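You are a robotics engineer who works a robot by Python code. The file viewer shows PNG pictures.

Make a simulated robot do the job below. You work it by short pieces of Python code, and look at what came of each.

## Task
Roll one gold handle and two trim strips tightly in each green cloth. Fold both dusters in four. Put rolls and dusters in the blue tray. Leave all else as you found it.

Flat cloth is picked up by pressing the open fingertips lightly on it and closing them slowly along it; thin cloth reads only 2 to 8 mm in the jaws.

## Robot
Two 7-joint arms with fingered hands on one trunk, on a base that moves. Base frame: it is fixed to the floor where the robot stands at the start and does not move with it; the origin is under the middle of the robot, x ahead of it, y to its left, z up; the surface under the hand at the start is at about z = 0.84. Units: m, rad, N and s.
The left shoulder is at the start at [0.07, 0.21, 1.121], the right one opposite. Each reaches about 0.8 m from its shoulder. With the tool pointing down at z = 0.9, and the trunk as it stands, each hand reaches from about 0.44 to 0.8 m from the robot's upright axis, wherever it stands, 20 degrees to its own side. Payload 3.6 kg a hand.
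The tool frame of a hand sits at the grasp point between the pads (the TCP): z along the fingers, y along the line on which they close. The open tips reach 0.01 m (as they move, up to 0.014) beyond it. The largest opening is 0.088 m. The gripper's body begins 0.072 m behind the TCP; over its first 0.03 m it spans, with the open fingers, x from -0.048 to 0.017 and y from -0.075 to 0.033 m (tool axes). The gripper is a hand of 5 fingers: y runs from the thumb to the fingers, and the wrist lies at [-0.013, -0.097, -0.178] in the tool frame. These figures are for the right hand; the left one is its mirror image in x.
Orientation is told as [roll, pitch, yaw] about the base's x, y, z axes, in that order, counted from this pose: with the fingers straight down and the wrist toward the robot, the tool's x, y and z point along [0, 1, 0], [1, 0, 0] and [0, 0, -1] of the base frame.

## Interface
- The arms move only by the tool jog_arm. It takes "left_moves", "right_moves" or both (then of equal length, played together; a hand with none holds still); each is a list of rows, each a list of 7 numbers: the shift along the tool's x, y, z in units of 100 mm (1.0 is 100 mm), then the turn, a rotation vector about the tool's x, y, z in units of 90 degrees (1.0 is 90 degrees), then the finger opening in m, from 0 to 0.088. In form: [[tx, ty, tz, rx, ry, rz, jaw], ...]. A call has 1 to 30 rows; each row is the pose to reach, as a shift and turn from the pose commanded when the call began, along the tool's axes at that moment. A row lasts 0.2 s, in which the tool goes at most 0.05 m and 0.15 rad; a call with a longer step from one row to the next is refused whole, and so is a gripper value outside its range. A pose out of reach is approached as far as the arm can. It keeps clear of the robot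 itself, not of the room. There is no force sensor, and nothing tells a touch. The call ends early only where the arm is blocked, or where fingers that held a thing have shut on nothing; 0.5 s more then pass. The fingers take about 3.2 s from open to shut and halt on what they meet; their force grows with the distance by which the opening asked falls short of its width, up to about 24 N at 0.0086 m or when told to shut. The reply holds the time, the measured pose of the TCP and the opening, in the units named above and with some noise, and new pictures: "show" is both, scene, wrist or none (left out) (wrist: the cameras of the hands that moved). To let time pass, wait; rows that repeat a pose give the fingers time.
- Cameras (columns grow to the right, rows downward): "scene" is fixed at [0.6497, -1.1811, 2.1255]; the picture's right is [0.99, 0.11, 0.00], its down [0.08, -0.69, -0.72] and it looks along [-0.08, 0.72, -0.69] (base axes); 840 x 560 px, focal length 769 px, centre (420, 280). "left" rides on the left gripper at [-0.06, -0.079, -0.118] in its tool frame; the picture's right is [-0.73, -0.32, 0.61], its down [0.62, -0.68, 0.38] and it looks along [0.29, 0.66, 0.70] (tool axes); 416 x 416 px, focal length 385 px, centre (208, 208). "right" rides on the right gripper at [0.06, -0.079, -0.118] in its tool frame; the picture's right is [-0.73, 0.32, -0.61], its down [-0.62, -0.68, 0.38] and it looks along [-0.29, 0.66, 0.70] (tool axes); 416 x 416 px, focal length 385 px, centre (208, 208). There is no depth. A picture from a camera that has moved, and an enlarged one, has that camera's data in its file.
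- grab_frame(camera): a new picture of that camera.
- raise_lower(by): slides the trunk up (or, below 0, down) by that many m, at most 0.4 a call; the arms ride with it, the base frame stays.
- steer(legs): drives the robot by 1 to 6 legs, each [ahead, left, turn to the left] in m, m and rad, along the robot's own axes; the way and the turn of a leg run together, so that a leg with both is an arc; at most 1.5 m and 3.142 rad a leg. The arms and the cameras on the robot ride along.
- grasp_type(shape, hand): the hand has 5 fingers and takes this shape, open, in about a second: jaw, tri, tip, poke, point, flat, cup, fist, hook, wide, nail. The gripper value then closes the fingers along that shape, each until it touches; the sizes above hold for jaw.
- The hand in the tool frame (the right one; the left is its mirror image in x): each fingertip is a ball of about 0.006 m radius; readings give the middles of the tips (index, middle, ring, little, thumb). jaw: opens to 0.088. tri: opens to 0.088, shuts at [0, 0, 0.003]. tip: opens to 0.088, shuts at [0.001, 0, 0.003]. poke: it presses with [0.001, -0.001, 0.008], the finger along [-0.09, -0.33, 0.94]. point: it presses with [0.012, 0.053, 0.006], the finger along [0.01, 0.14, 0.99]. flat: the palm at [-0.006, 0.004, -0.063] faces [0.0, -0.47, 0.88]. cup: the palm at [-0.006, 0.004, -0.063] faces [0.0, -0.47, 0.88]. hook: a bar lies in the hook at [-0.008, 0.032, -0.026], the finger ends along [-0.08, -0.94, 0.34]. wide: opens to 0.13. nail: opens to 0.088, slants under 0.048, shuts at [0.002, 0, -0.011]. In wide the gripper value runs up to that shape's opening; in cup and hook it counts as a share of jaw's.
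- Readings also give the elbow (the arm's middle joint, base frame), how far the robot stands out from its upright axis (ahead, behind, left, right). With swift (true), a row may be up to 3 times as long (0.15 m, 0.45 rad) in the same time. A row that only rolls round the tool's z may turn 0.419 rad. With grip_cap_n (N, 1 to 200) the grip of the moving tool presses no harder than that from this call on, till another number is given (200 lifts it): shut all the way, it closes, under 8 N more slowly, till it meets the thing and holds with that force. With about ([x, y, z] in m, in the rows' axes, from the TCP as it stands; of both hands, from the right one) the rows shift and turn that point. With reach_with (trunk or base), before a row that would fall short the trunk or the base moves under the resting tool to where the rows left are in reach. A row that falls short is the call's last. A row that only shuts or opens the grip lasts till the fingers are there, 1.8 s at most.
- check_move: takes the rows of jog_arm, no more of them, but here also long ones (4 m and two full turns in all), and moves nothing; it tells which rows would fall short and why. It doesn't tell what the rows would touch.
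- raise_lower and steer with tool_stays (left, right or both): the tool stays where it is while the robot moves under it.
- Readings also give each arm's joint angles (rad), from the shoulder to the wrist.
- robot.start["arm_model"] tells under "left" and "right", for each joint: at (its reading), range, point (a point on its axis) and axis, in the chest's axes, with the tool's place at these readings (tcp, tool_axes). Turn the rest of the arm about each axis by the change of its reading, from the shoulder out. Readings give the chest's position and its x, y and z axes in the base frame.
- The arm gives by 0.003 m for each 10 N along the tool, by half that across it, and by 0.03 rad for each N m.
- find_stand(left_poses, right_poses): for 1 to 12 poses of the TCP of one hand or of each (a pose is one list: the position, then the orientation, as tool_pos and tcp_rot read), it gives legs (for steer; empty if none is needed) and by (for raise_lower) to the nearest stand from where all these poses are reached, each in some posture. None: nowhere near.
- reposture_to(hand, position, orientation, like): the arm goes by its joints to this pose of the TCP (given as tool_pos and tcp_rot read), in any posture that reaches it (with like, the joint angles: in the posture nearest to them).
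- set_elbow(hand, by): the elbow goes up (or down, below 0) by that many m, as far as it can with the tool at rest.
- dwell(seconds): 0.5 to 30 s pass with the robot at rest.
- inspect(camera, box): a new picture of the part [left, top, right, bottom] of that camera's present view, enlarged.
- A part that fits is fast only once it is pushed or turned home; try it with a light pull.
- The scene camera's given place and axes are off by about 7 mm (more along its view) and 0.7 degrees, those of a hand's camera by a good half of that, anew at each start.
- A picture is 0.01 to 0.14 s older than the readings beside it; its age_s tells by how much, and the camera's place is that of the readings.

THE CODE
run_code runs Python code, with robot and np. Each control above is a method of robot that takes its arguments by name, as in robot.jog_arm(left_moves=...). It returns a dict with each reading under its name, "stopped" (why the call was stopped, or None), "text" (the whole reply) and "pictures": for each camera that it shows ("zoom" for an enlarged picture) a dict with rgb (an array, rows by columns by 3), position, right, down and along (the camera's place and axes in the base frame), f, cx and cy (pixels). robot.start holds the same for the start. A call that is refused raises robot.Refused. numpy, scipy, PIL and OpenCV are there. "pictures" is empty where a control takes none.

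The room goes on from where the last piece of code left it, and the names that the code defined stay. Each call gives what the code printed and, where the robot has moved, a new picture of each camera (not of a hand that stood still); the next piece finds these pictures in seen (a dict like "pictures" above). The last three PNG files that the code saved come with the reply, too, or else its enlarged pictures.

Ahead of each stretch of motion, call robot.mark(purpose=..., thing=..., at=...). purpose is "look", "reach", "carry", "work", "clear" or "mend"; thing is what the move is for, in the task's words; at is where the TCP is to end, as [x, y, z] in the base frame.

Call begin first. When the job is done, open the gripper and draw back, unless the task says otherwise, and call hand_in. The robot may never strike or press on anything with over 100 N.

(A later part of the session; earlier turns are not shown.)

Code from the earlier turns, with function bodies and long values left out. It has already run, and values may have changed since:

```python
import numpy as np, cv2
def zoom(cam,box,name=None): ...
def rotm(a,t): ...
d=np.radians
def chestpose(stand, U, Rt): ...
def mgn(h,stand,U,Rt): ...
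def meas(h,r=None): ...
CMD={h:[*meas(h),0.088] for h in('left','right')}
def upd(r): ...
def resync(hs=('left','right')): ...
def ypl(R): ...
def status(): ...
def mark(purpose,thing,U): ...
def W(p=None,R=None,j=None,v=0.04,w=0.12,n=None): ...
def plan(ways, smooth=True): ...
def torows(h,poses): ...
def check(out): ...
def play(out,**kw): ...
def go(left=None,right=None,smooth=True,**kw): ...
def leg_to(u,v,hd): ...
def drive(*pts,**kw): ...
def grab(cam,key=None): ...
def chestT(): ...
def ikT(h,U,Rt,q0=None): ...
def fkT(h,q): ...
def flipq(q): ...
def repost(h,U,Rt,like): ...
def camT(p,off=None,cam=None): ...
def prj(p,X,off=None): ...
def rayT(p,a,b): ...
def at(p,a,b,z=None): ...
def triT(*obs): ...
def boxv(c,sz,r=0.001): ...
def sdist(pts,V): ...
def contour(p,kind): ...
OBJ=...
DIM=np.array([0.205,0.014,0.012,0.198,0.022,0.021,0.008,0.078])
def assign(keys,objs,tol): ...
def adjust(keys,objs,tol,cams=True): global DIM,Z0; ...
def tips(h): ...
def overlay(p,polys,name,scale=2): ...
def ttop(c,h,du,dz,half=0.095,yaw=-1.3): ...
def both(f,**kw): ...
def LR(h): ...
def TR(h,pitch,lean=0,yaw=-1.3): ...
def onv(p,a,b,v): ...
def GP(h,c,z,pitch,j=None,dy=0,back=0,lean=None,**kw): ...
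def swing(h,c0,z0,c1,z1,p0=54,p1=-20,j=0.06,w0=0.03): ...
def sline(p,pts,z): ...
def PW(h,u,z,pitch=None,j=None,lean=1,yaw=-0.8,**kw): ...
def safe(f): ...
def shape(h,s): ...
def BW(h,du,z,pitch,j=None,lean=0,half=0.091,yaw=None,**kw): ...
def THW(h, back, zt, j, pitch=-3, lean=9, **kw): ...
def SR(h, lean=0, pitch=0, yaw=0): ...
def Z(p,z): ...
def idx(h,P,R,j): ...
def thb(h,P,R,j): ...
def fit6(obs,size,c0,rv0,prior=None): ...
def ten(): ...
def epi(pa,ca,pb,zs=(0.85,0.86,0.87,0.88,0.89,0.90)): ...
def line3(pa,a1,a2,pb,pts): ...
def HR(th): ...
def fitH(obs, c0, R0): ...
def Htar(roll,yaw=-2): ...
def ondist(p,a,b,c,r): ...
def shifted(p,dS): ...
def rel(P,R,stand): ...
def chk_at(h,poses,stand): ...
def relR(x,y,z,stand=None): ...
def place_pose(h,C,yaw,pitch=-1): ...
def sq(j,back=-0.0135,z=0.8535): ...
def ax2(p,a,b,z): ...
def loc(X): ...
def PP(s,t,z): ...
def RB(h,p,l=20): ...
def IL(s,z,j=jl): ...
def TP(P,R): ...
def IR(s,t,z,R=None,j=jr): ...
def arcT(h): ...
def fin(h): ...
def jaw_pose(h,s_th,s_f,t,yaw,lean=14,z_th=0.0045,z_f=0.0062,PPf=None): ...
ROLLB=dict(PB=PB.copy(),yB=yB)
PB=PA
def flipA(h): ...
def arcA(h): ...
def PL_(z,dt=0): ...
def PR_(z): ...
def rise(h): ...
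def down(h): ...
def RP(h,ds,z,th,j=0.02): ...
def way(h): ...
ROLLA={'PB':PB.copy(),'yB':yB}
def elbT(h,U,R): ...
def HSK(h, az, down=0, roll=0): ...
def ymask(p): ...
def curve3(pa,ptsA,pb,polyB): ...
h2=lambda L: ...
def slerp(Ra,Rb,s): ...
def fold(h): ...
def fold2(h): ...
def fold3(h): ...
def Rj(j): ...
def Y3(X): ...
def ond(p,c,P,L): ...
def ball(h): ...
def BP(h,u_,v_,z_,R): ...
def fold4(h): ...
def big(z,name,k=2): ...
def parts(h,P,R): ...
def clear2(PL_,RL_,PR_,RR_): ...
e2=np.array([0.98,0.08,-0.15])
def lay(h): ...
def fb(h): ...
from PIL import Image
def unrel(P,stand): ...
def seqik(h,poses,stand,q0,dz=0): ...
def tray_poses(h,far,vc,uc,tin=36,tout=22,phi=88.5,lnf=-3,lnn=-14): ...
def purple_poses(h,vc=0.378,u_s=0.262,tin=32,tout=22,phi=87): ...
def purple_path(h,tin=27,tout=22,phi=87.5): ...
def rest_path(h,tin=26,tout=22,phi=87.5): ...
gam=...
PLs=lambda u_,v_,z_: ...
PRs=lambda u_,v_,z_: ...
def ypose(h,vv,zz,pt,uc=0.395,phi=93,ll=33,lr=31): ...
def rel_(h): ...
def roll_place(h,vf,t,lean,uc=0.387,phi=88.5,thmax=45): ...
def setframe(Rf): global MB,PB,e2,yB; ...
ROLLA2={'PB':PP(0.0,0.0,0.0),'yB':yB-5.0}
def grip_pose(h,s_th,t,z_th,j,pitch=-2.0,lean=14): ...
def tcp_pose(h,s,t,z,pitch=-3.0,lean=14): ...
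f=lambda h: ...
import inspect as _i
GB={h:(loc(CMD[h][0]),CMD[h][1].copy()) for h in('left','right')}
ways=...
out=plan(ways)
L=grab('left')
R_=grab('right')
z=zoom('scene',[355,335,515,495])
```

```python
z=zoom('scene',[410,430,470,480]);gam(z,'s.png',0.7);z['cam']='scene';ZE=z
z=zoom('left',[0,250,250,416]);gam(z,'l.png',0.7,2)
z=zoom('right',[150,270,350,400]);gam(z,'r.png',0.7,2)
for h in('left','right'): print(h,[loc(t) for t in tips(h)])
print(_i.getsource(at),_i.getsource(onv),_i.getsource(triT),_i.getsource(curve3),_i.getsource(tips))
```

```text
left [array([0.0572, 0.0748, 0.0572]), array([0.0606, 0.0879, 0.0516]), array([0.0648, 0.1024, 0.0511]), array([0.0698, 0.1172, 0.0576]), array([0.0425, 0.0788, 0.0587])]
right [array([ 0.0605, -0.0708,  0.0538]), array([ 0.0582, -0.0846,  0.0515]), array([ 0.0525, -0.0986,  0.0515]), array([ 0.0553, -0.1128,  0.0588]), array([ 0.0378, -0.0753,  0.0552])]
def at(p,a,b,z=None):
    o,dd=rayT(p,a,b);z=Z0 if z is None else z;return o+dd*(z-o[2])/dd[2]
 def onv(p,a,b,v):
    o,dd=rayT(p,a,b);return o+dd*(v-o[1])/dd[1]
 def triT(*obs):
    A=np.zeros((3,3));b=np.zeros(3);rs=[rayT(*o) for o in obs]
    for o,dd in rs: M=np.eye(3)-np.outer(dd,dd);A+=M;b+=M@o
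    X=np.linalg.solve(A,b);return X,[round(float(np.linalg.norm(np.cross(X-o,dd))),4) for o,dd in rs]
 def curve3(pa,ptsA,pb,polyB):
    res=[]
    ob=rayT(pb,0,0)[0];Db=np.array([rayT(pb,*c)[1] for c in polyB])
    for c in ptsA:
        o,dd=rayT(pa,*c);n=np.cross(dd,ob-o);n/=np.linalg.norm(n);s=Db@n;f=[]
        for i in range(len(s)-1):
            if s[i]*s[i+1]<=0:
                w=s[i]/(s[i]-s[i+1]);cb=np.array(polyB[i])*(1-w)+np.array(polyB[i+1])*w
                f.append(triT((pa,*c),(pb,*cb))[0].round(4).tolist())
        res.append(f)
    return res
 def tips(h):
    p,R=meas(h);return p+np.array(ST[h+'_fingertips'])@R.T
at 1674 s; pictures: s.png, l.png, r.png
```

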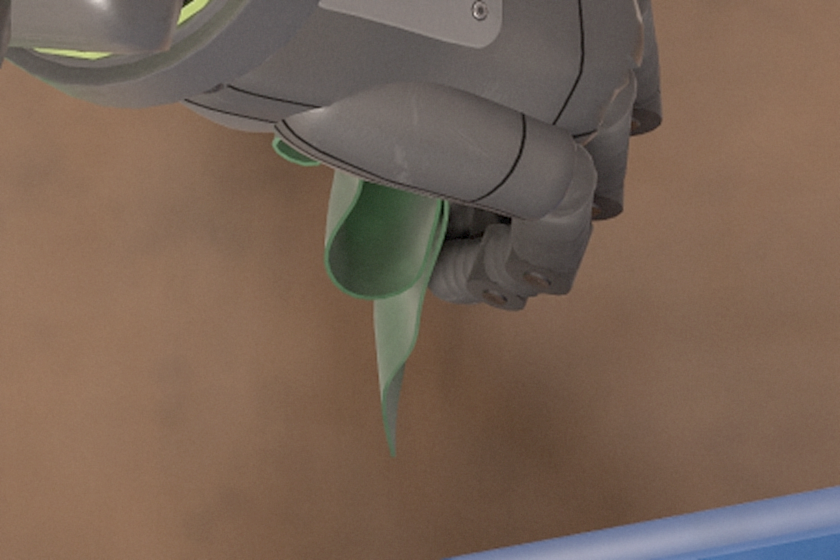

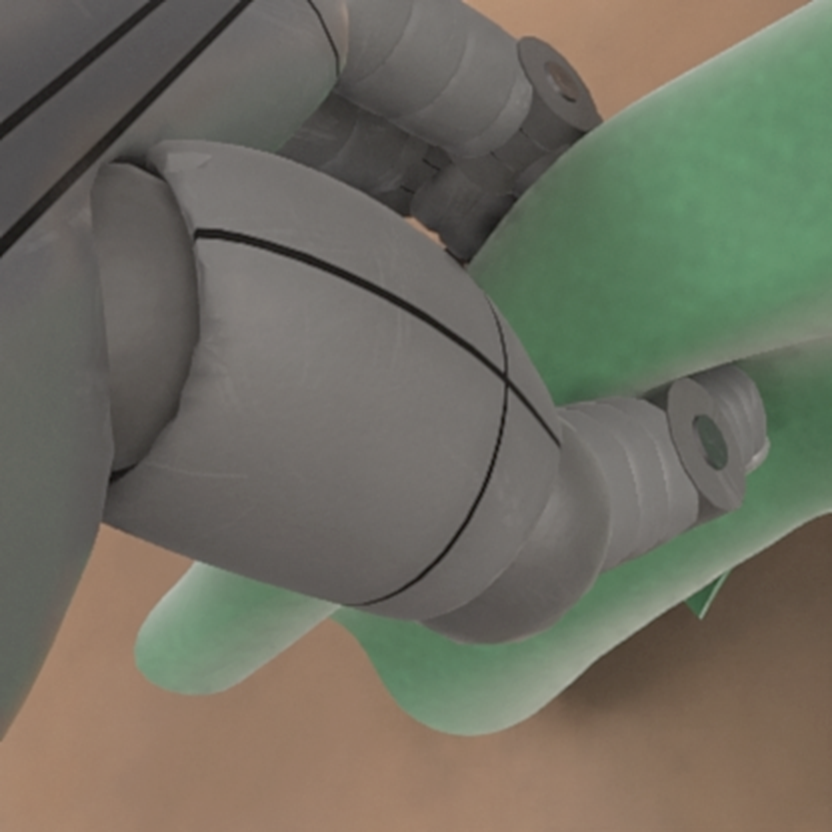

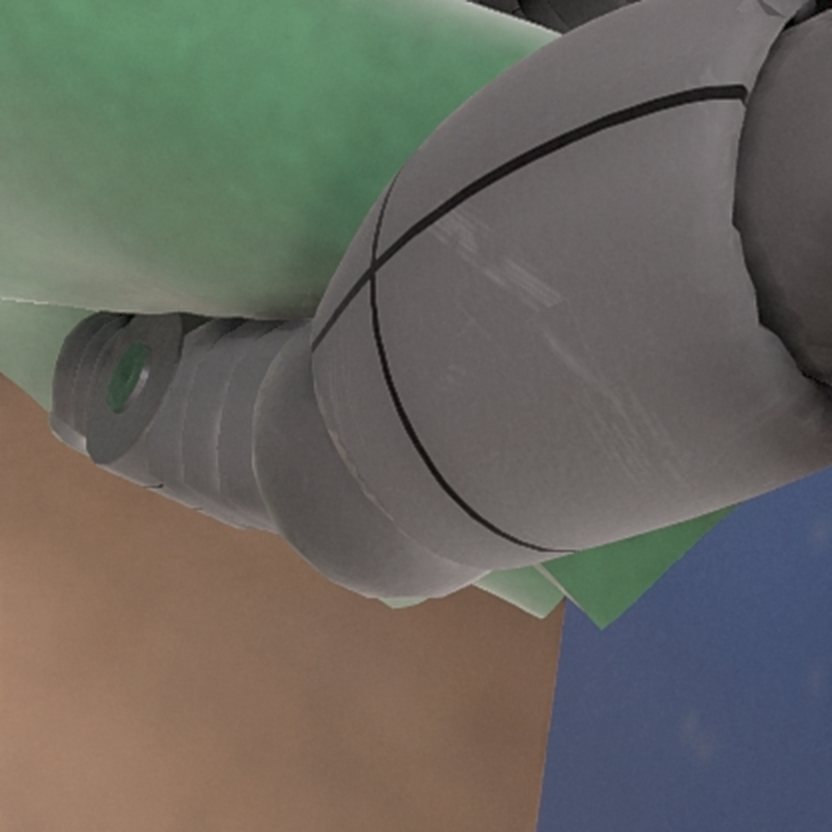

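```python
def ont(p,a,b,t):
    o,dd=rayT(p,a,b);return loc(o+dd*(t-(o-PB)@e2)/(dd@e2))
L=grab('left')
for nm,c in (('low end bottom',(140,388)),('low end',(118,372)),('upper end',(55,385)),('upper end2',(45,370))):
    print(nm,[ont(L,*c,t) for t in(0.12,0.13)])
print('tail L',[ont(L,211,352,t) for t in(0.115,0.125,0.135)])
for nm,c in(('loop bottom',(372,297)),('loop rear',(328,250)),('tail tip',(394,455)),('small',(295,163))):
    print(nm,[ont(ZE,*c,t) for t in(-0.12,-0.13)])
p=robot.start['pictures']['scene'];im=Image.fromarray(p['rgb']).crop((260,120,660,520)).resize((1200,1200),Image.LANCZOS);im.save('s0.png')
```

```text
low end bottom [array([0.0268, 0.12  , 0.0547]), array([0.0332, 0.13  , 0.0357])]
low end [array([0.0312, 0.12  , 0.0674]), array([0.0382, 0.13  , 0.0502])]
upper end [array([0.0232, 0.12  , 0.1004]), array([0.0291, 0.13  , 0.0879])]
upper end2 [array([0.0269, 0.12  , 0.1037]), array([0.0334, 0.13  , 0.0915])]
tail L [array([ 0.0537,  0.115 , -0.0296]), array([ 0.0647,  0.125 , -0.0628]), array([ 0.0757,  0.135 , -0.096 ])]
loop bottom [array([ 0.0398, -0.12  ,  0.0604]), array([ 0.0385, -0.13  ,  0.0758])]
loop rear [array([ 0.0322, -0.12  ,  0.0753]), array([ 0.031 , -0.13  ,  0.0905])]
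tail tip [array([ 0.0445, -0.12  ,  0.0115]), array([ 0.0431, -0.13  ,  0.0276])]
small [array([ 0.0264, -0.12  ,  0.1013]), array([ 0.0253, -0.13  ,  0.1162])]
at 1674 s; pictures: s0.png
```

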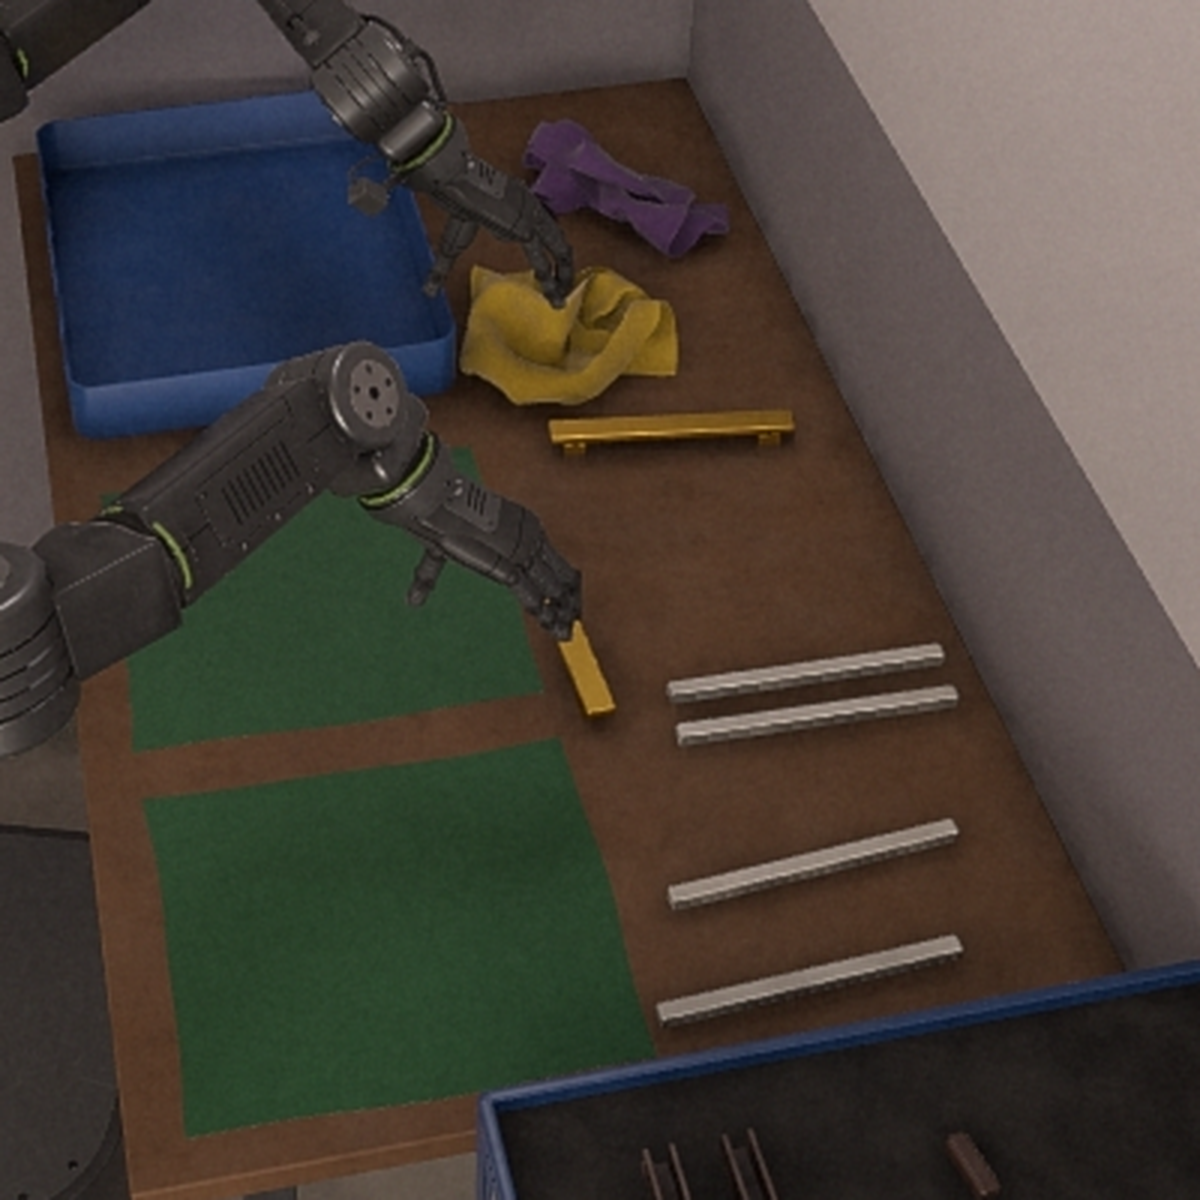

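```python
p=robot.start['pictures']['scene'];p['cam']='scene'
cs=[(145,798),(560,738),(187,1137),(133,750),(543,690),(470,448),(103,495)]
X=[at(p,260+c/3,120+r/3) for c,r in cs];print(np.round(X,3))
print(np.linalg.norm(X[0]-X[1]),np.linalg.norm(X[0]-X[2]),np.linalg.norm(X[3]-X[4]),np.linalg.norm(X[4]-X[5]))
z=zoom('scene',[365,290,425,370]);gam(z,'s.png',0.7)
```

```text
[[ 0.237 -0.28   0.839]
 [ 0.538 -0.29   0.839]
 [ 0.231 -0.553  0.839]
 [ 0.233 -0.234  0.839]
 [ 0.537 -0.242  0.839]
 [ 0.54   0.026  0.839]
 [ 0.239  0.035  0.839]]
0.30137905025425266 0.27319543803676505 0.3035471107731397 0.26815260725148254
at 1674 s; pictures: s.png
```

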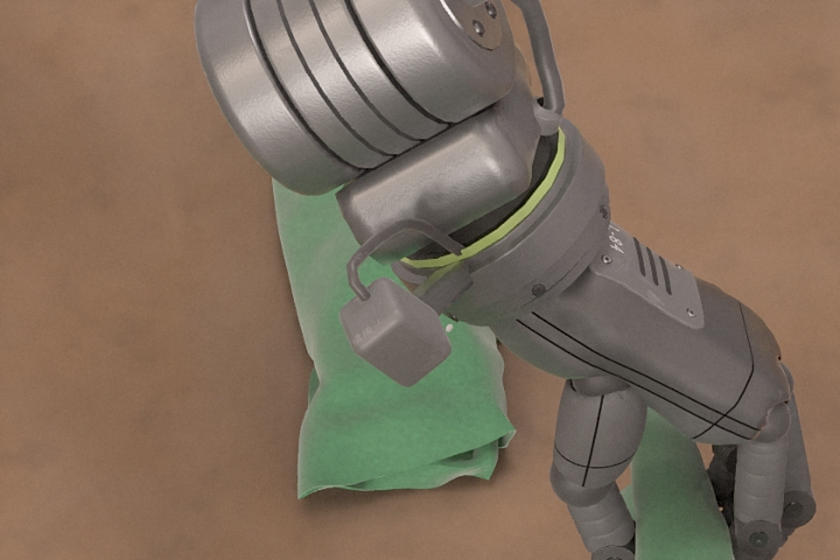

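```python
TA={'left':0.080,'right':-0.076}
def AW(h,s,z,pitch,j=None,v=0.008,w=0.06,n=None,t=None): 
    p,R=tcp_pose(h,s,TA[h] if t is None else t,z,pitch);return W(p,R,j,v=v,w=w,n=n)
mark('mend','roll A',PP(0.015,0,0.03))
ways={h:[AW(h,0.046,0.046,-8),AW(h,0.034,0.036,-10),AW(h,0.015,0.031 if h=='left' else 0.027,-10)] for h in TA}
out=plan(ways);print(check(out)[:80],len(out['left']))
safe(lambda:play(out));status()
L=grab('left');R_=grab('right');gam(L,'l.png',0.75,2);gam(R_,'r.png',0.75,2)
z=zoom('scene',[355,355,495,495]);gam(z,'s.png',0.75)
```

```text
every row is in reach
left fingertips at the last pose, as now bent (base frame) 9
t 1676.5 stopped None stand [-0.049 -0.29 ] -8.1 chest z 1.1248
  left [ 0.4521 -0.3465  0.873 ] [ -7.7 -10.  -14.2] w 0.0096 err mm [0.3 0.  0.5] 0.3 q [ 1.65  0.51 -2.    2.08  0.5  -1.15  2.04] elb [ 0.34 -0.    1.13]
  right [ 0.4313 -0.501   0.8685] [-7.2 -9.7 14. ] w 0.0087 err mm [-0.1  0.2  0. ] 0.4 q [ 1.34  1.02 -1.68  2.19  0.48 -0.98  1.57] elb [ 0.13 -0.77  1.08]
at 1676 s; pictures: scene, right, left, l.png, r.png, s.png
```

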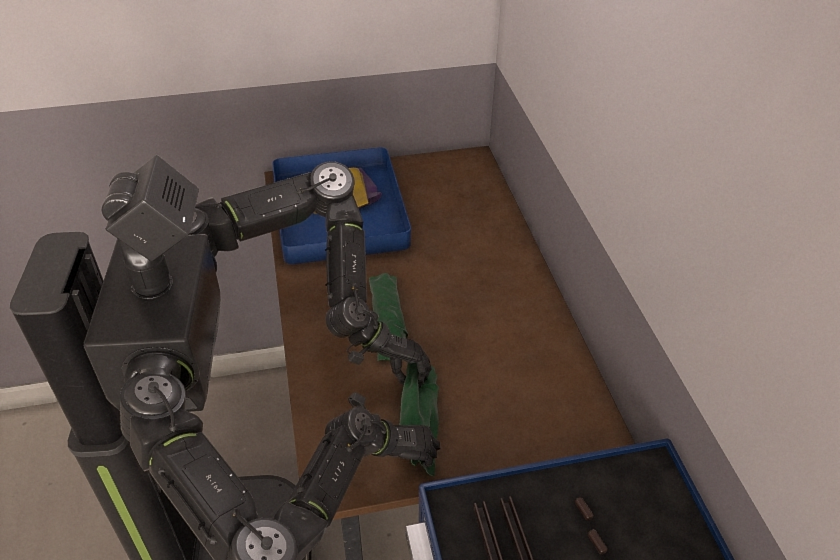

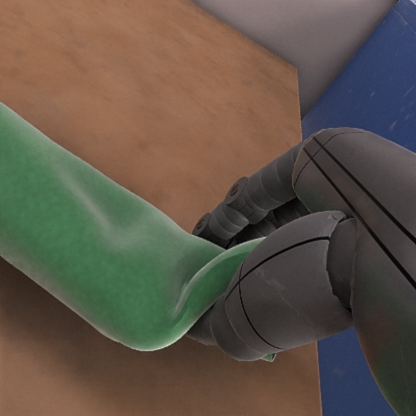

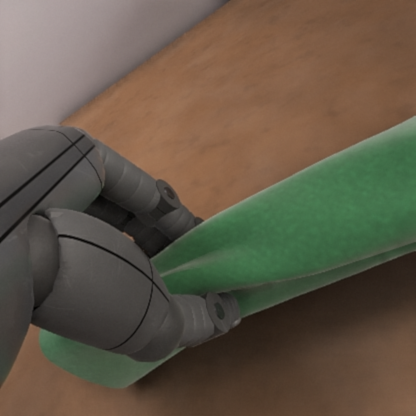

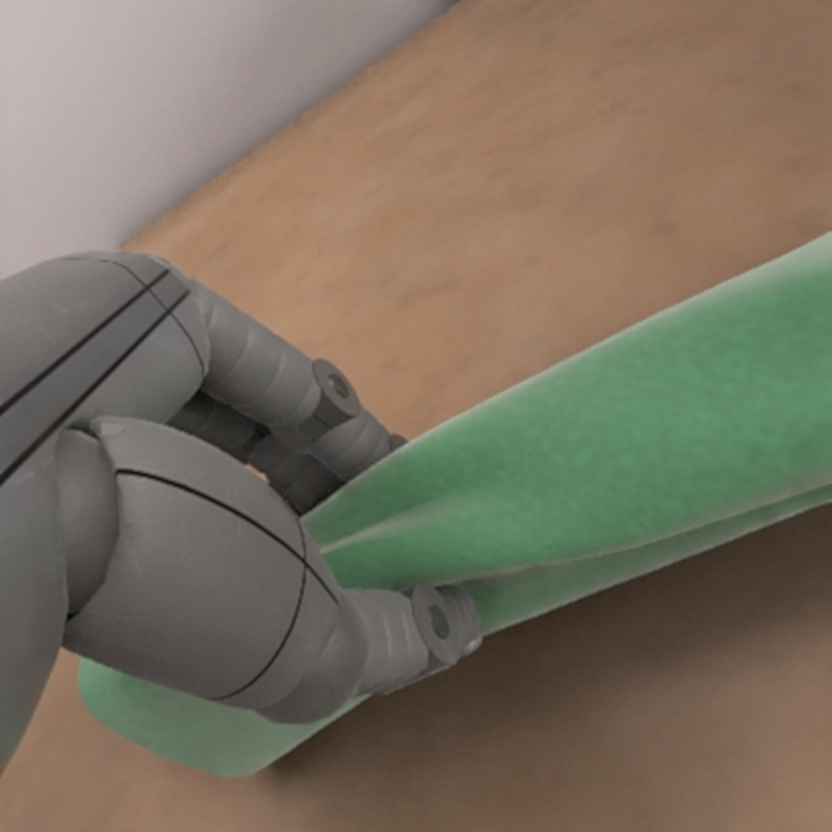

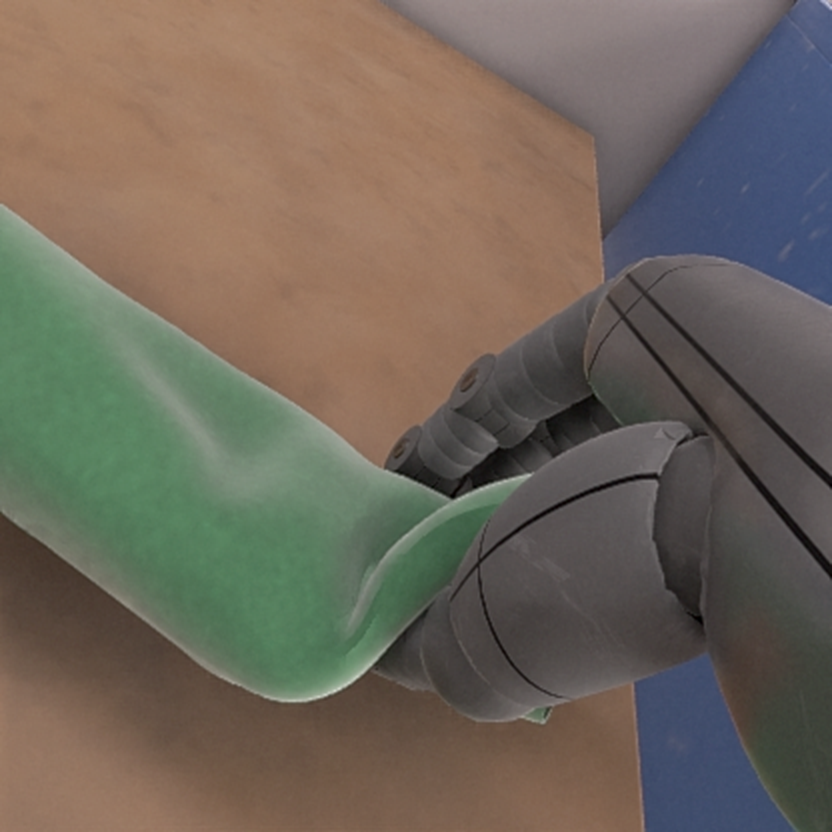

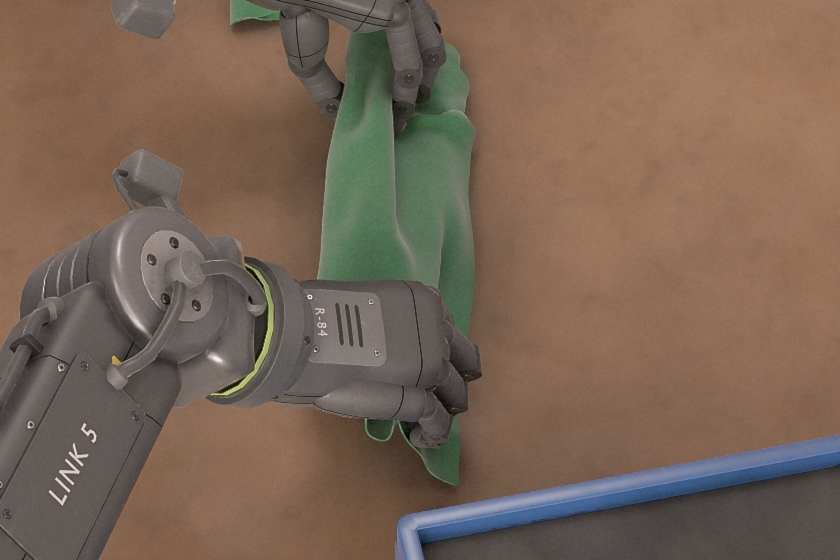

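```python
z1=zoom('scene',[390,355,460,430]);gam(z1,'s1.png',0.7);z1['cam']='scene'
z2=zoom('scene',[395,430,455,482]);gam(z2,'s2.png',0.7);z2['cam']='scene'
print(z1['rgb'].shape,z2['rgb'].shape)
for h in('left','right'): print(h,[loc(t) for t in tips(h)])
```

```text
(560, 840, 3) (560, 840, 3)
left [array([0.0253, 0.0749, 0.0317]), array([0.0288, 0.088 , 0.0285]), array([0.033 , 0.1024, 0.0291]), array([0.0357, 0.1174, 0.0355]), array([0.0049, 0.0791, 0.0273])]
right [array([ 0.0283, -0.0705,  0.0261]), array([ 0.0267, -0.0844,  0.0234]), array([ 0.0213, -0.0984,  0.022 ]), array([ 0.0223, -0.1125,  0.0297]), array([ 0.0044, -0.0749,  0.0222])]
at 1676 s; pictures: s1.png, s2.png
```

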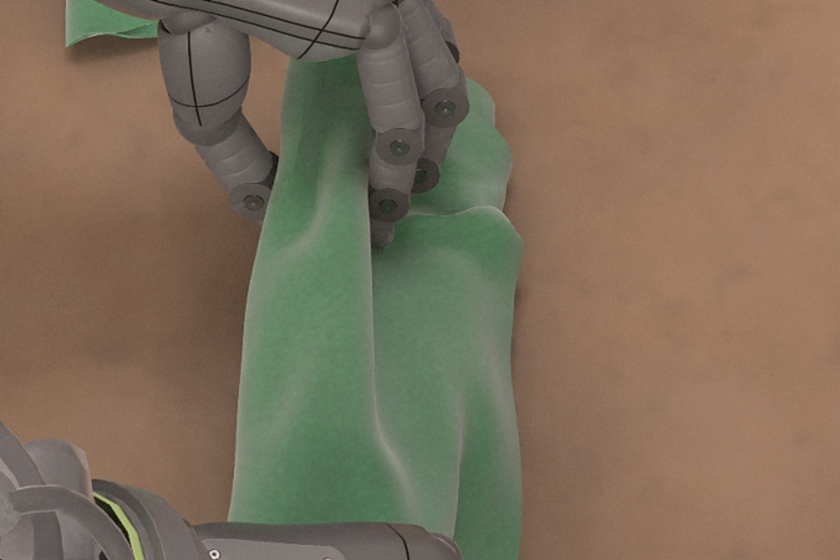

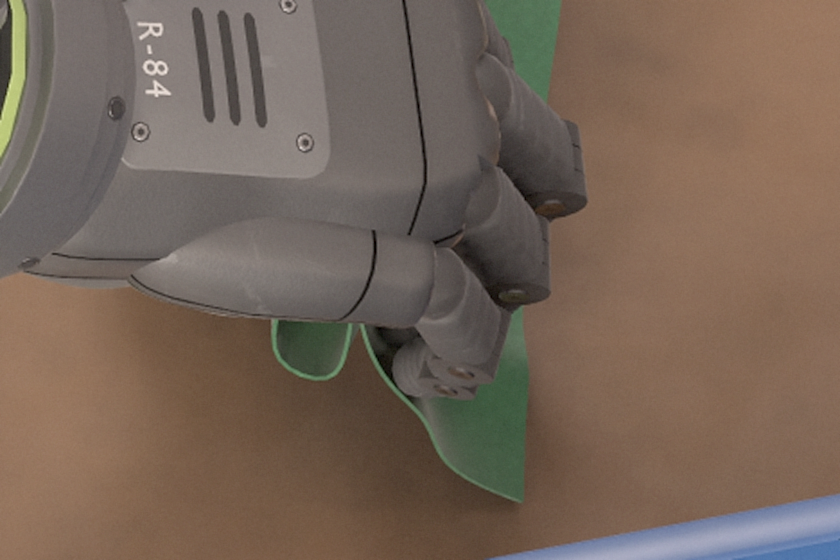

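```python
def atl(p,a,b,z): return loc(at(p,a,b,PB[2]+z))
for nm,c in (('ridge L',(500,215)),('ridge L2',(490,300)),('ridge m',(465,400)),('ridge R',(457,520)),('front L',(521,245)),('front m',(515,380)),('front R',(521,530)),('far end',(470,78)),('far2',(494,105)),('far3',(511,160)),('crease',(410,213))):
    print(nm,[atl(z1,*c,zz) for zz in(0,0.012,0.024)])
for nm,c in(('loop bottom',(320,378)),('loop rear',(272,335)),('tail tip',(521,502)),('tail mid',(445,465)),('tail up',(415,408))):
    print(nm,[ont(z2,*c,t) for t in(-0.115,-0.125)],atl(z2,*c,0))
L=grab('left');R_=grab('right')
for c in((120,387),(180,350),(240,317),(330,275),(415,250)): print('L low edge',c,[atl(L,*c,zz) for zz in(0,0.01,0.02)])
for c in((0,255),(60,298),(110,335),(150,350)): print('R low edge',c,[atl(R_,*c,zz) for zz in(0,0.02,0.04)])
z=zoom('left',[0,230,416,416]);gam(z,'l.png',0.55,2)
z=zoom('right',[0,200,300,400]);gam(z,'r.png',0.55,2)
```

```text
ridge L [array([ 0.0636,  0.0988, -0.    ]), array([0.0624, 0.0893, 0.012 ]), array([0.0612, 0.0799, 0.024 ])]
ridge L2 [array([ 0.0576,  0.0689, -0.    ]), array([0.0565, 0.0597, 0.012 ]), array([0.0554, 0.0505, 0.024 ])]
ridge m [array([ 0.0472,  0.035 , -0.    ]), array([0.0462, 0.0262, 0.012 ]), array([0.0451, 0.0173, 0.024 ])]
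ridge R [array([ 0.0411, -0.0048, -0.    ]), array([ 0.0401, -0.0133,  0.012 ]), array([ 0.0391, -0.0217,  0.024 ])]
front L [array([ 0.0684,  0.0875, -0.    ]), array([0.0672, 0.0782, 0.012 ]), array([0.0659, 0.0689, 0.024 ])]
front m [array([ 0.0617,  0.0406, -0.    ]), array([0.0606, 0.0317, 0.012 ]), array([0.0594, 0.0228, 0.024 ])]
front R [array([ 0.0581, -0.0095, -0.    ]), array([ 0.0569, -0.018 ,  0.012 ]), array([ 0.0558, -0.0264,  0.024 ])]
far end [array([ 0.06  ,  0.1498, -0.    ]), array([0.0589, 0.1399, 0.012 ]), array([0.0577, 0.13  , 0.024 ])]
far2 [array([ 0.066 ,  0.1391, -0.    ]), array([0.0648, 0.1293, 0.012 ]), array([0.0636, 0.1195, 0.024 ])]
far3 [array([ 0.0688,  0.1184, -0.    ]), array([0.0676, 0.1088, 0.012 ]), array([0.0663, 0.0992, 0.024 ])]
crease [array([ 0.038 ,  0.1017, -0.    ]), array([0.0371, 0.0922, 0.012 ]), array([0.0361, 0.0828, 0.024 ])]
loop bottom [array([ 0.0026, -0.115 ,  0.0285]), array([ 0.0018, -0.125 ,  0.0442])] [ 0.0042 -0.0969 -0.    ]
loop rear [array([-0.0058, -0.115 ,  0.0433]), array([-0.0065, -0.125 ,  0.0588])] [-0.0038 -0.0872 -0.    ]
tail tip [array([ 0.0391, -0.115 , -0.017 ]), array([ 0.0378, -0.125 , -0.0007])] [ 0.0378 -0.1254 -0.    ]
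tail mid [array([ 0.0251, -0.115 , -0.0028]), array([ 0.024 , -0.125 ,  0.0133])] [ 0.025  -0.1167 -0.    ]
tail up [array([ 0.0196, -0.115 ,  0.0166]), array([ 0.0185, -0.125 ,  0.0325])] [ 0.0207 -0.1046 -0.    ]
L low edge (120, 387) [array([0.0157, 0.1441, 0.    ]), array([0.0086, 0.1374, 0.01  ]), array([0.0016, 0.1307, 0.02  ])]
L low edge (180, 350) [array([0.0174, 0.1113, 0.    ]), array([0.0102, 0.1069, 0.01  ]), array([0.003 , 0.1025, 0.02  ])]
L low edge (240, 317) [array([0.0171, 0.08  , 0.    ]), array([0.01  , 0.0778, 0.01  ]), array([0.0028, 0.0756, 0.02  ])]
L low edge (330, 275) [array([0.0136, 0.0372, 0.    ]), array([0.0066, 0.0381, 0.01  ]), array([-0.0003,  0.0389,  0.02  ])]
L low edge (415, 250) [array([0.0047, 0.0044, 0.    ]), array([-0.0016,  0.0075,  0.01  ]), array([-0.0079,  0.0107,  0.02  ])]
R low edge (0, 255) [array([ 0.0003, -0.0059,  0.    ]), array([-0.0116, -0.0119,  0.02  ]), array([-0.0236, -0.0179,  0.04  ])]
R low edge (60, 298) [array([-0.0032, -0.0341,  0.    ]), array([-0.0147, -0.0361,  0.02  ]), array([-0.0261, -0.0381,  0.04  ])]
R low edge (110, 335) [array([-0.0066, -0.0579,  0.    ]), array([-0.0176, -0.0566,  0.02  ]), array([-0.0286, -0.0552,  0.04  ])]
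R low edge (150, 350) [array([-0.004 , -0.0747,  0.    ]), array([-0.0153, -0.071 ,  0.02  ]), array([-0.0267, -0.0672,  0.04  ])]
at 1676 s; pictures: l.png, r.png
```

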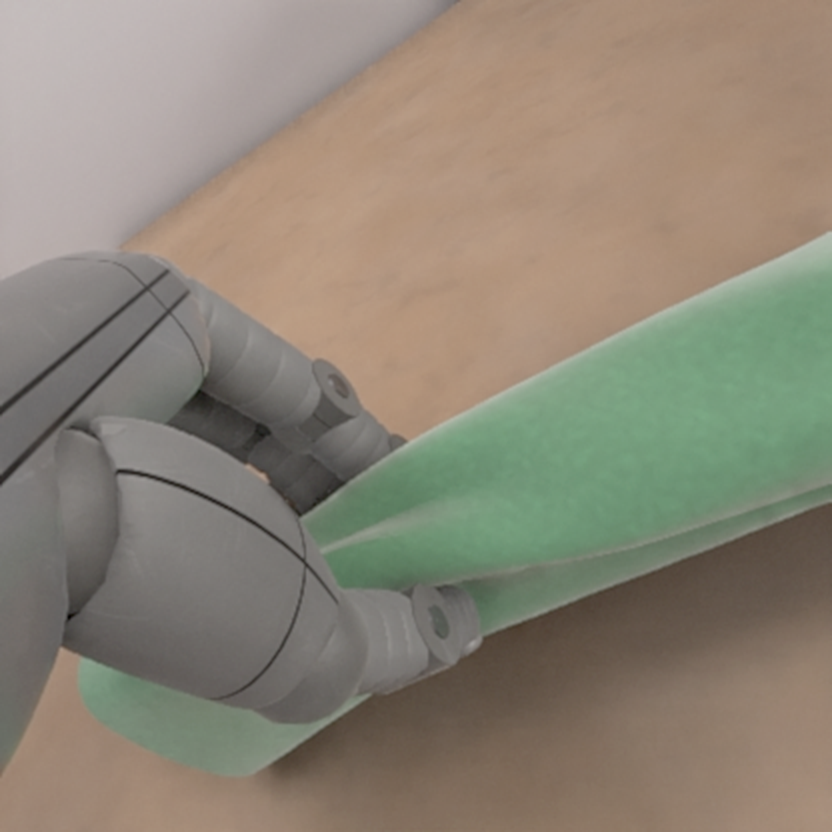

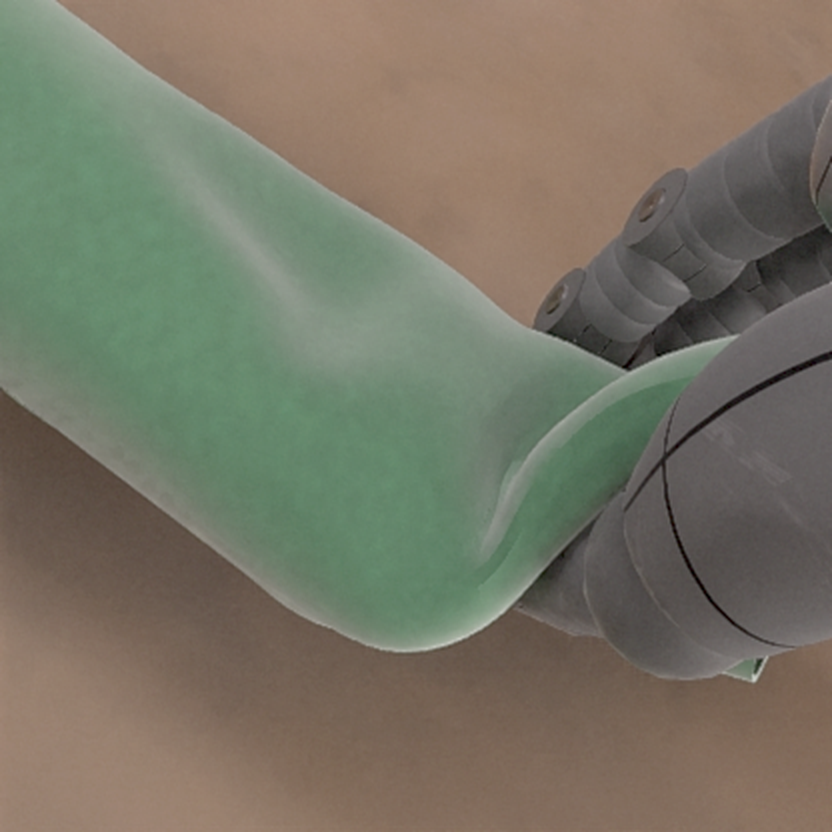

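```python
mark('mend','roll A',PP(0.0,0,0.02))
ways={'left':[AW('left',-0.010,0.029,-8,v=0.005),AW('left',-0.030,0.034,-6,j=0.055,n=9),AW('left',-0.030,0.060,-3,j=0.075,n=6)],
      'right':[AW('right',0.010,0.0115,-3,v=0.005),AW('right',0.010,0.0095,-2,j=0.052,n=9),AW('right',0.010,0.0085,-1,j=0.080,n=6)]}
out=plan(ways);print(check(out)[:80],len(out['left']))
safe(lambda:play(out));status()
for h in('left','right'): print(h,[loc(t) for t in tips(h)])
L=grab('left');R_=grab('right');gam(L,'l.png',0.75,2);gam(R_,'r.png',0.75,2)
z=zoom('scene',[345,345,495,495]);gam(z,'s.png',0.75);z['cam']='scene';ZS=z
```

```text
every row is in reach
left fingertips at the last pose, as now bent (base frame) 21
t 1681.2 stopped None stand [-0.049 -0.29 ] -8.1 chest z 1.123
  left [ 0.4068 -0.3402  0.9018] [ -7.7  -3.2 -14.2] w 0.0769 err mm [-0.5  0.4  0.3] 0.3 q [ 1.74  0.54 -1.96  2.22  0.73 -1.2   2.02] elb [0.34 0.01 1.16]
  right [ 0.426  -0.5004  0.8512] [-7.3 -1.4 13.8] w 0.0818 err mm [-0.5  0.1  1.2] 0.5 q [ 1.4   0.98 -1.73  2.12  0.68 -0.96  1.5 ] elb [ 0.15 -0.77  1.08]
left [array([0.0131, 0.0742, 0.0599]), array([0.0123, 0.088 , 0.0572]), array([0.0126, 0.1023, 0.0561]), array([0.0131, 0.1187, 0.0684]), array([-0.0743,  0.0806,  0.0545])]
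right [array([ 0.0552, -0.0693,  0.0081]), array([ 0.056 , -0.0838,  0.0051]), array([ 0.0545, -0.0976,  0.0052]), array([ 0.0508, -0.1137,  0.0142]), array([-0.0361, -0.076 ,  0.0052])]
at 1682 s; pictures: scene, right, left, l.png, r.png, s.png
```

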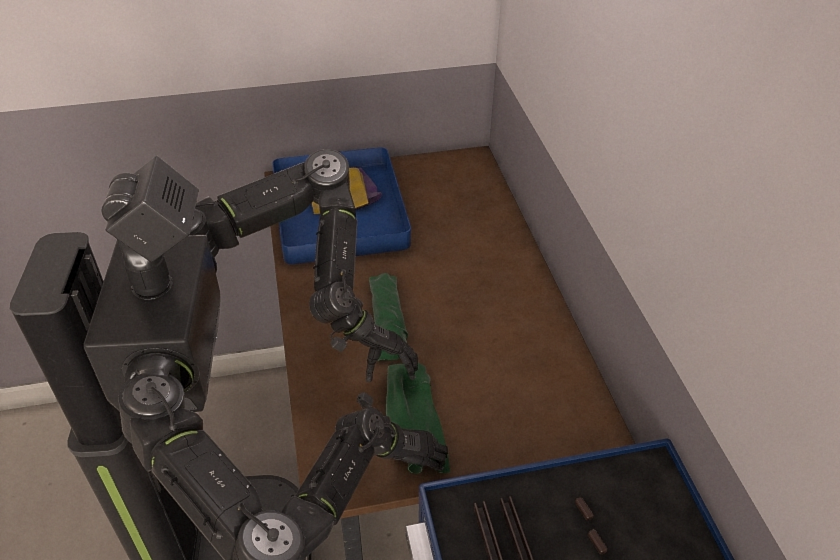

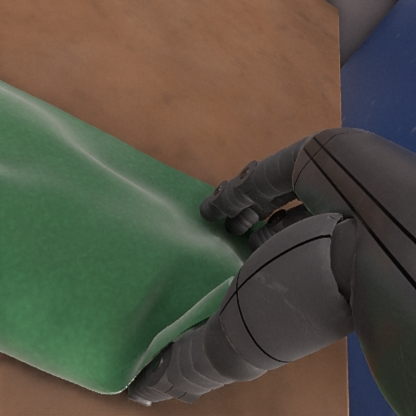

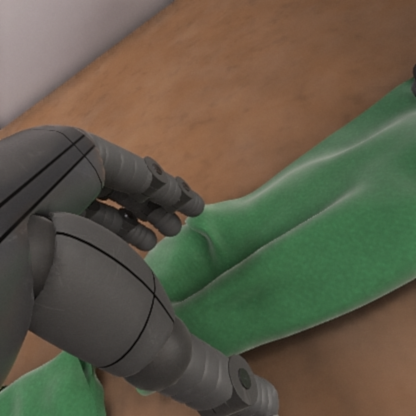

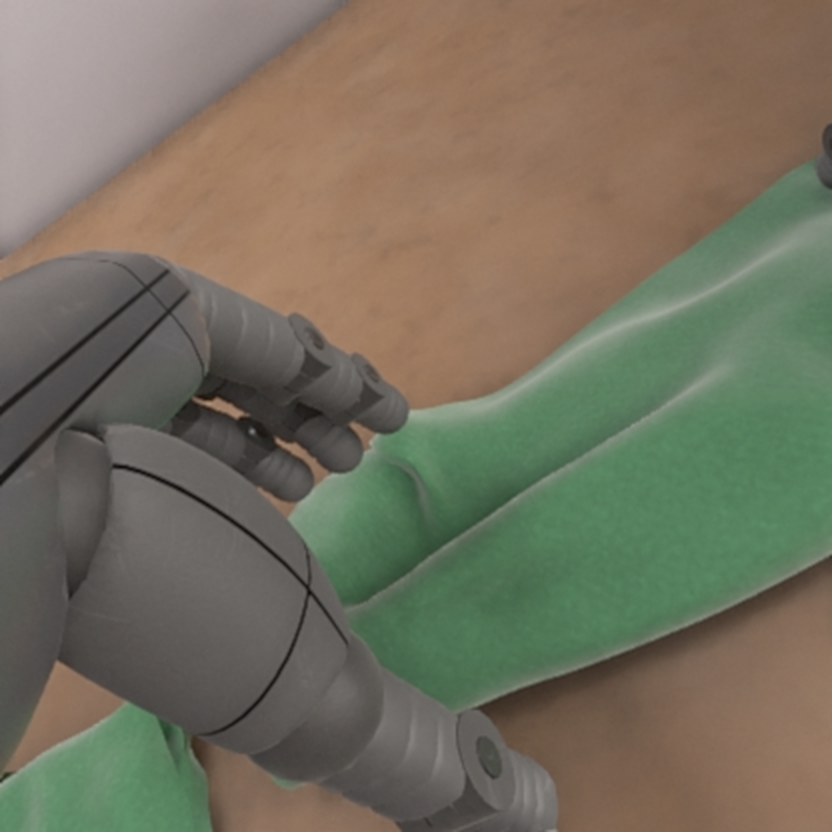

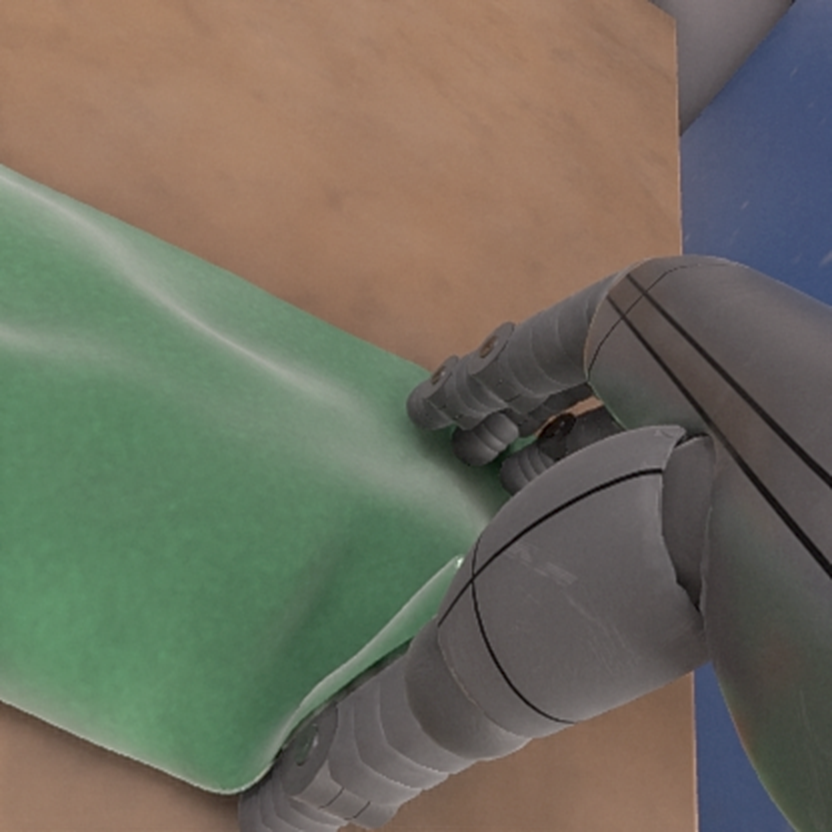

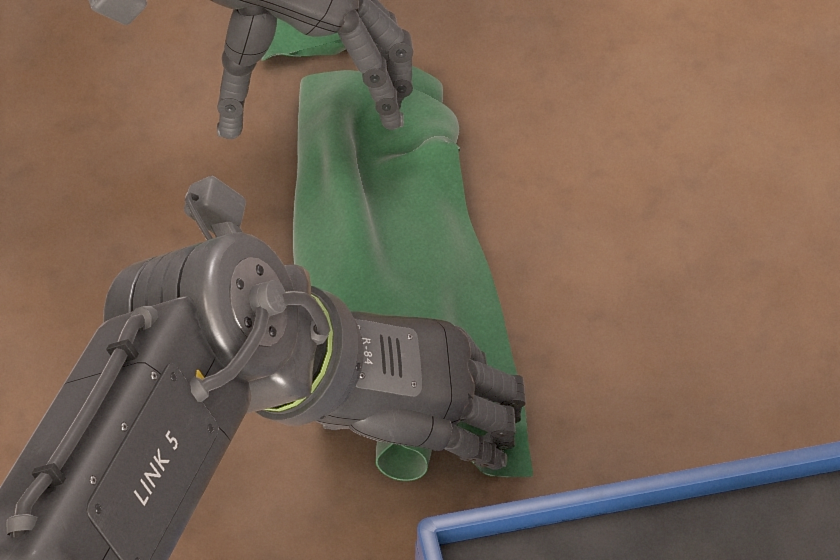

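```python
z1=zoom('scene',[378,355,448,410]);gam(z1,'s1.png',0.7);z1['cam']='scene'
z2=zoom('scene',[390,435,460,485]);gam(z2,'s2.png',0.7);z2['cam']='scene'
z3=zoom('left',[120,150,290,320]);gam(z3,'l.png',0.7,2);z3['cam']='left'
```

```text
at 1682 s; pictures: s1.png, s2.png, l.png
```

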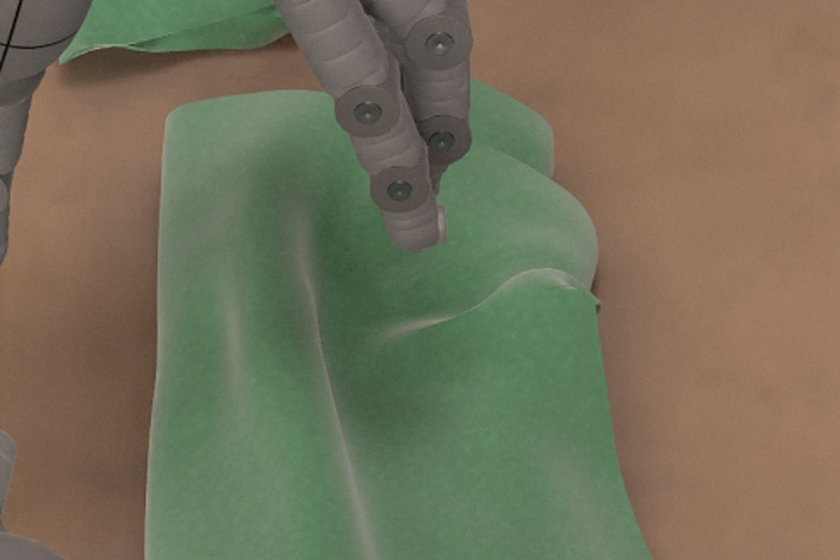

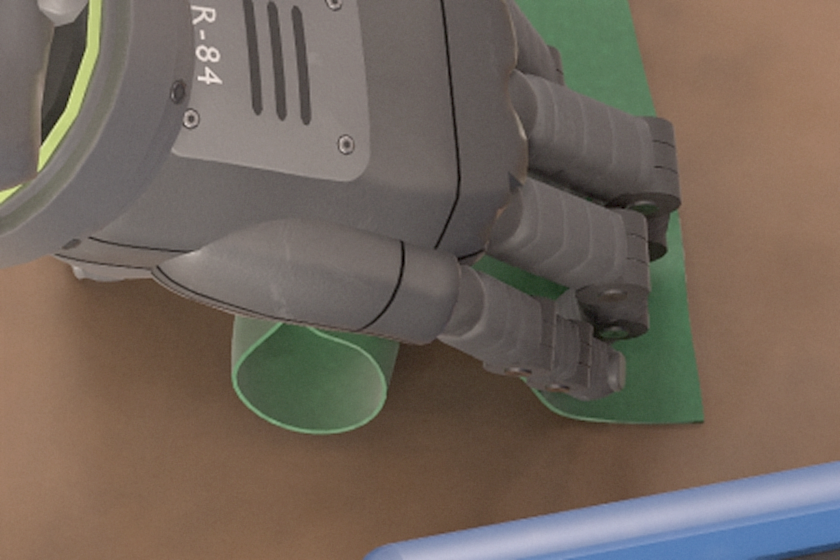

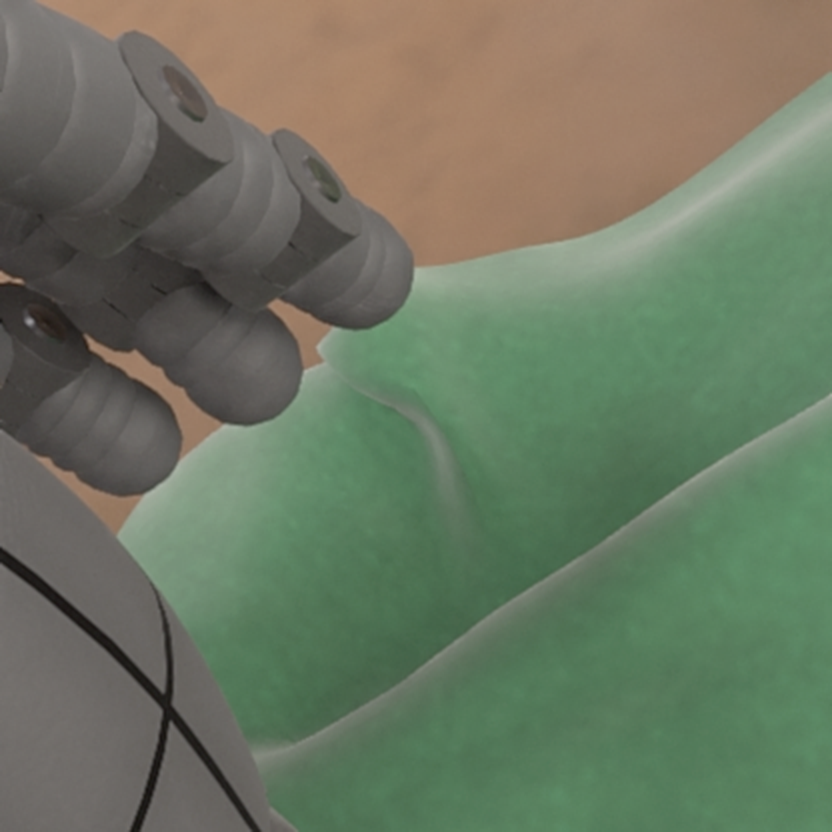

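```python
X,e=triT((z1,583,290),(z3,320,350));print('pleat tip',loc(X),e)
X,e=triT((z1,385,335),(z3,468,565));print('pleat root',loc(X),e)
X,e=triT((z1,500,285),(z3,420,412));print('pleat mid',loc(X),e)
L=grab('left');R_=grab('right')
def c3(pa,A,pb,B): return [[loc(x).tolist() for x in f] for f in curve3(pa,A,pb,B)]
# tail edge in scene ZS
for c in((460,150),(468,215),(490,270),(515,360),(531,476)): print('tail edge',atl(ZS,*c,0))
for c in((300,80),(296,180),(295,260)): print('rear',atl(ZS,*c,0.0),atl(ZS,*c,0.015))
print('tail edge R cam',[atl(R_,*c,0) for c in((60,113),(130,147),(212,182))])
print('ridge R cam',[atl(R_,*c,0.02) for c in((20,95),(70,140),(120,178),(170,200),(230,250))])
print('ridge L cam',[atl(L,*c,0.02) for c in((250,200),(300,166),(345,150),(400,114))])
print('rear R cam',[atl(R_,*c,0.005) for c in((0,350),(60,378),(115,397))])
print('rear L cam',[atl(L,*c,0.005) for c in((145,392),(240,352),(330,319),(415,277))])
print('tube',[ont(z2,*c,t) for c in((320,432),(235,380),(385,390),(290,325)) for t in(-0.11,-0.12)])
print('left ends',[atl(z1,*c,0.02) for c in((170,115),(290,90),(480,85),(552,140),(597,245))])
```

```text
pleat tip [ 0.0325  0.0952 -0.0237] [0.0262, 0.0262]
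pleat root [-0.0232  0.0813 -0.0106] [0.0341, 0.0341]
pleat mid [ 0.0039  0.0788 -0.0017] [0.0342, 0.0342]
tail edge [ 0.0526  0.0959 -0.    ]
tail edge [ 0.0525  0.0499 -0.    ]
tail edge [ 0.0608  0.0117 -0.    ]
tail edge [ 0.0679 -0.0477 -0.    ]
tail edge [ 0.0682 -0.119  -0.    ]
rear [-0.0353  0.1552 -0.    ] [-0.0357  0.1428  0.015 ]
rear [-0.0419  0.0826 -0.    ] [-0.0421  0.071   0.015 ]
rear [-0.0456  0.0276  0.    ] [-0.0458  0.0166  0.015 ]
tail edge R cam [array([0.0577, 0.0139, 0.    ]), array([ 0.063 , -0.0211,  0.    ]), array([ 0.0728, -0.0648,  0.    ])]
ridge R cam [array([0.0357, 0.0204, 0.02  ]), array([ 0.0293, -0.0056,  0.02  ]), array([ 0.0261, -0.0295,  0.02  ]), array([ 0.0298, -0.0505,  0.02  ]), array([ 0.0238, -0.0811,  0.02  ])]
ridge L cam [array([0.0331, 0.0506, 0.02  ]), array([0.036 , 0.0167, 0.02  ]), array([ 0.0291, -0.0075,  0.02  ]), array([ 0.0313, -0.042 ,  0.02  ])]
rear R cam [array([-0.0422, -0.0303,  0.005 ]), array([-0.0413, -0.0497,  0.005 ]), array([-0.0388, -0.0675,  0.005 ])]
rear L cam [array([-0.0301,  0.1456,  0.005 ]), array([-0.0354,  0.0919,  0.005 ]), array([-0.0421,  0.0469,  0.005 ]), array([-0.0436,  0.0054,  0.005 ])]
tube [array([ 0.0037, -0.11  , -0.0092]), array([ 0.0029, -0.12  ,  0.0069]), array([-0.0109, -0.11  ,  0.0092]), array([-0.0116, -0.12  ,  0.0251]), array([ 0.015 , -0.11  ,  0.0025]), array([ 0.014 , -0.12  ,  0.0185]), array([-0.0014, -0.11  ,  0.025 ]), array([-0.0022, -0.12  ,  0.0407])]
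left ends [array([-0.0345,  0.1389,  0.02  ]), array([-0.0089,  0.1436,  0.02  ]), array([0.0312, 0.1415, 0.02  ]), array([0.045 , 0.1253, 0.02  ]), array([0.0517, 0.0966, 0.02  ])]
at 1682 s; pictures: none, as the robot has not moved
```

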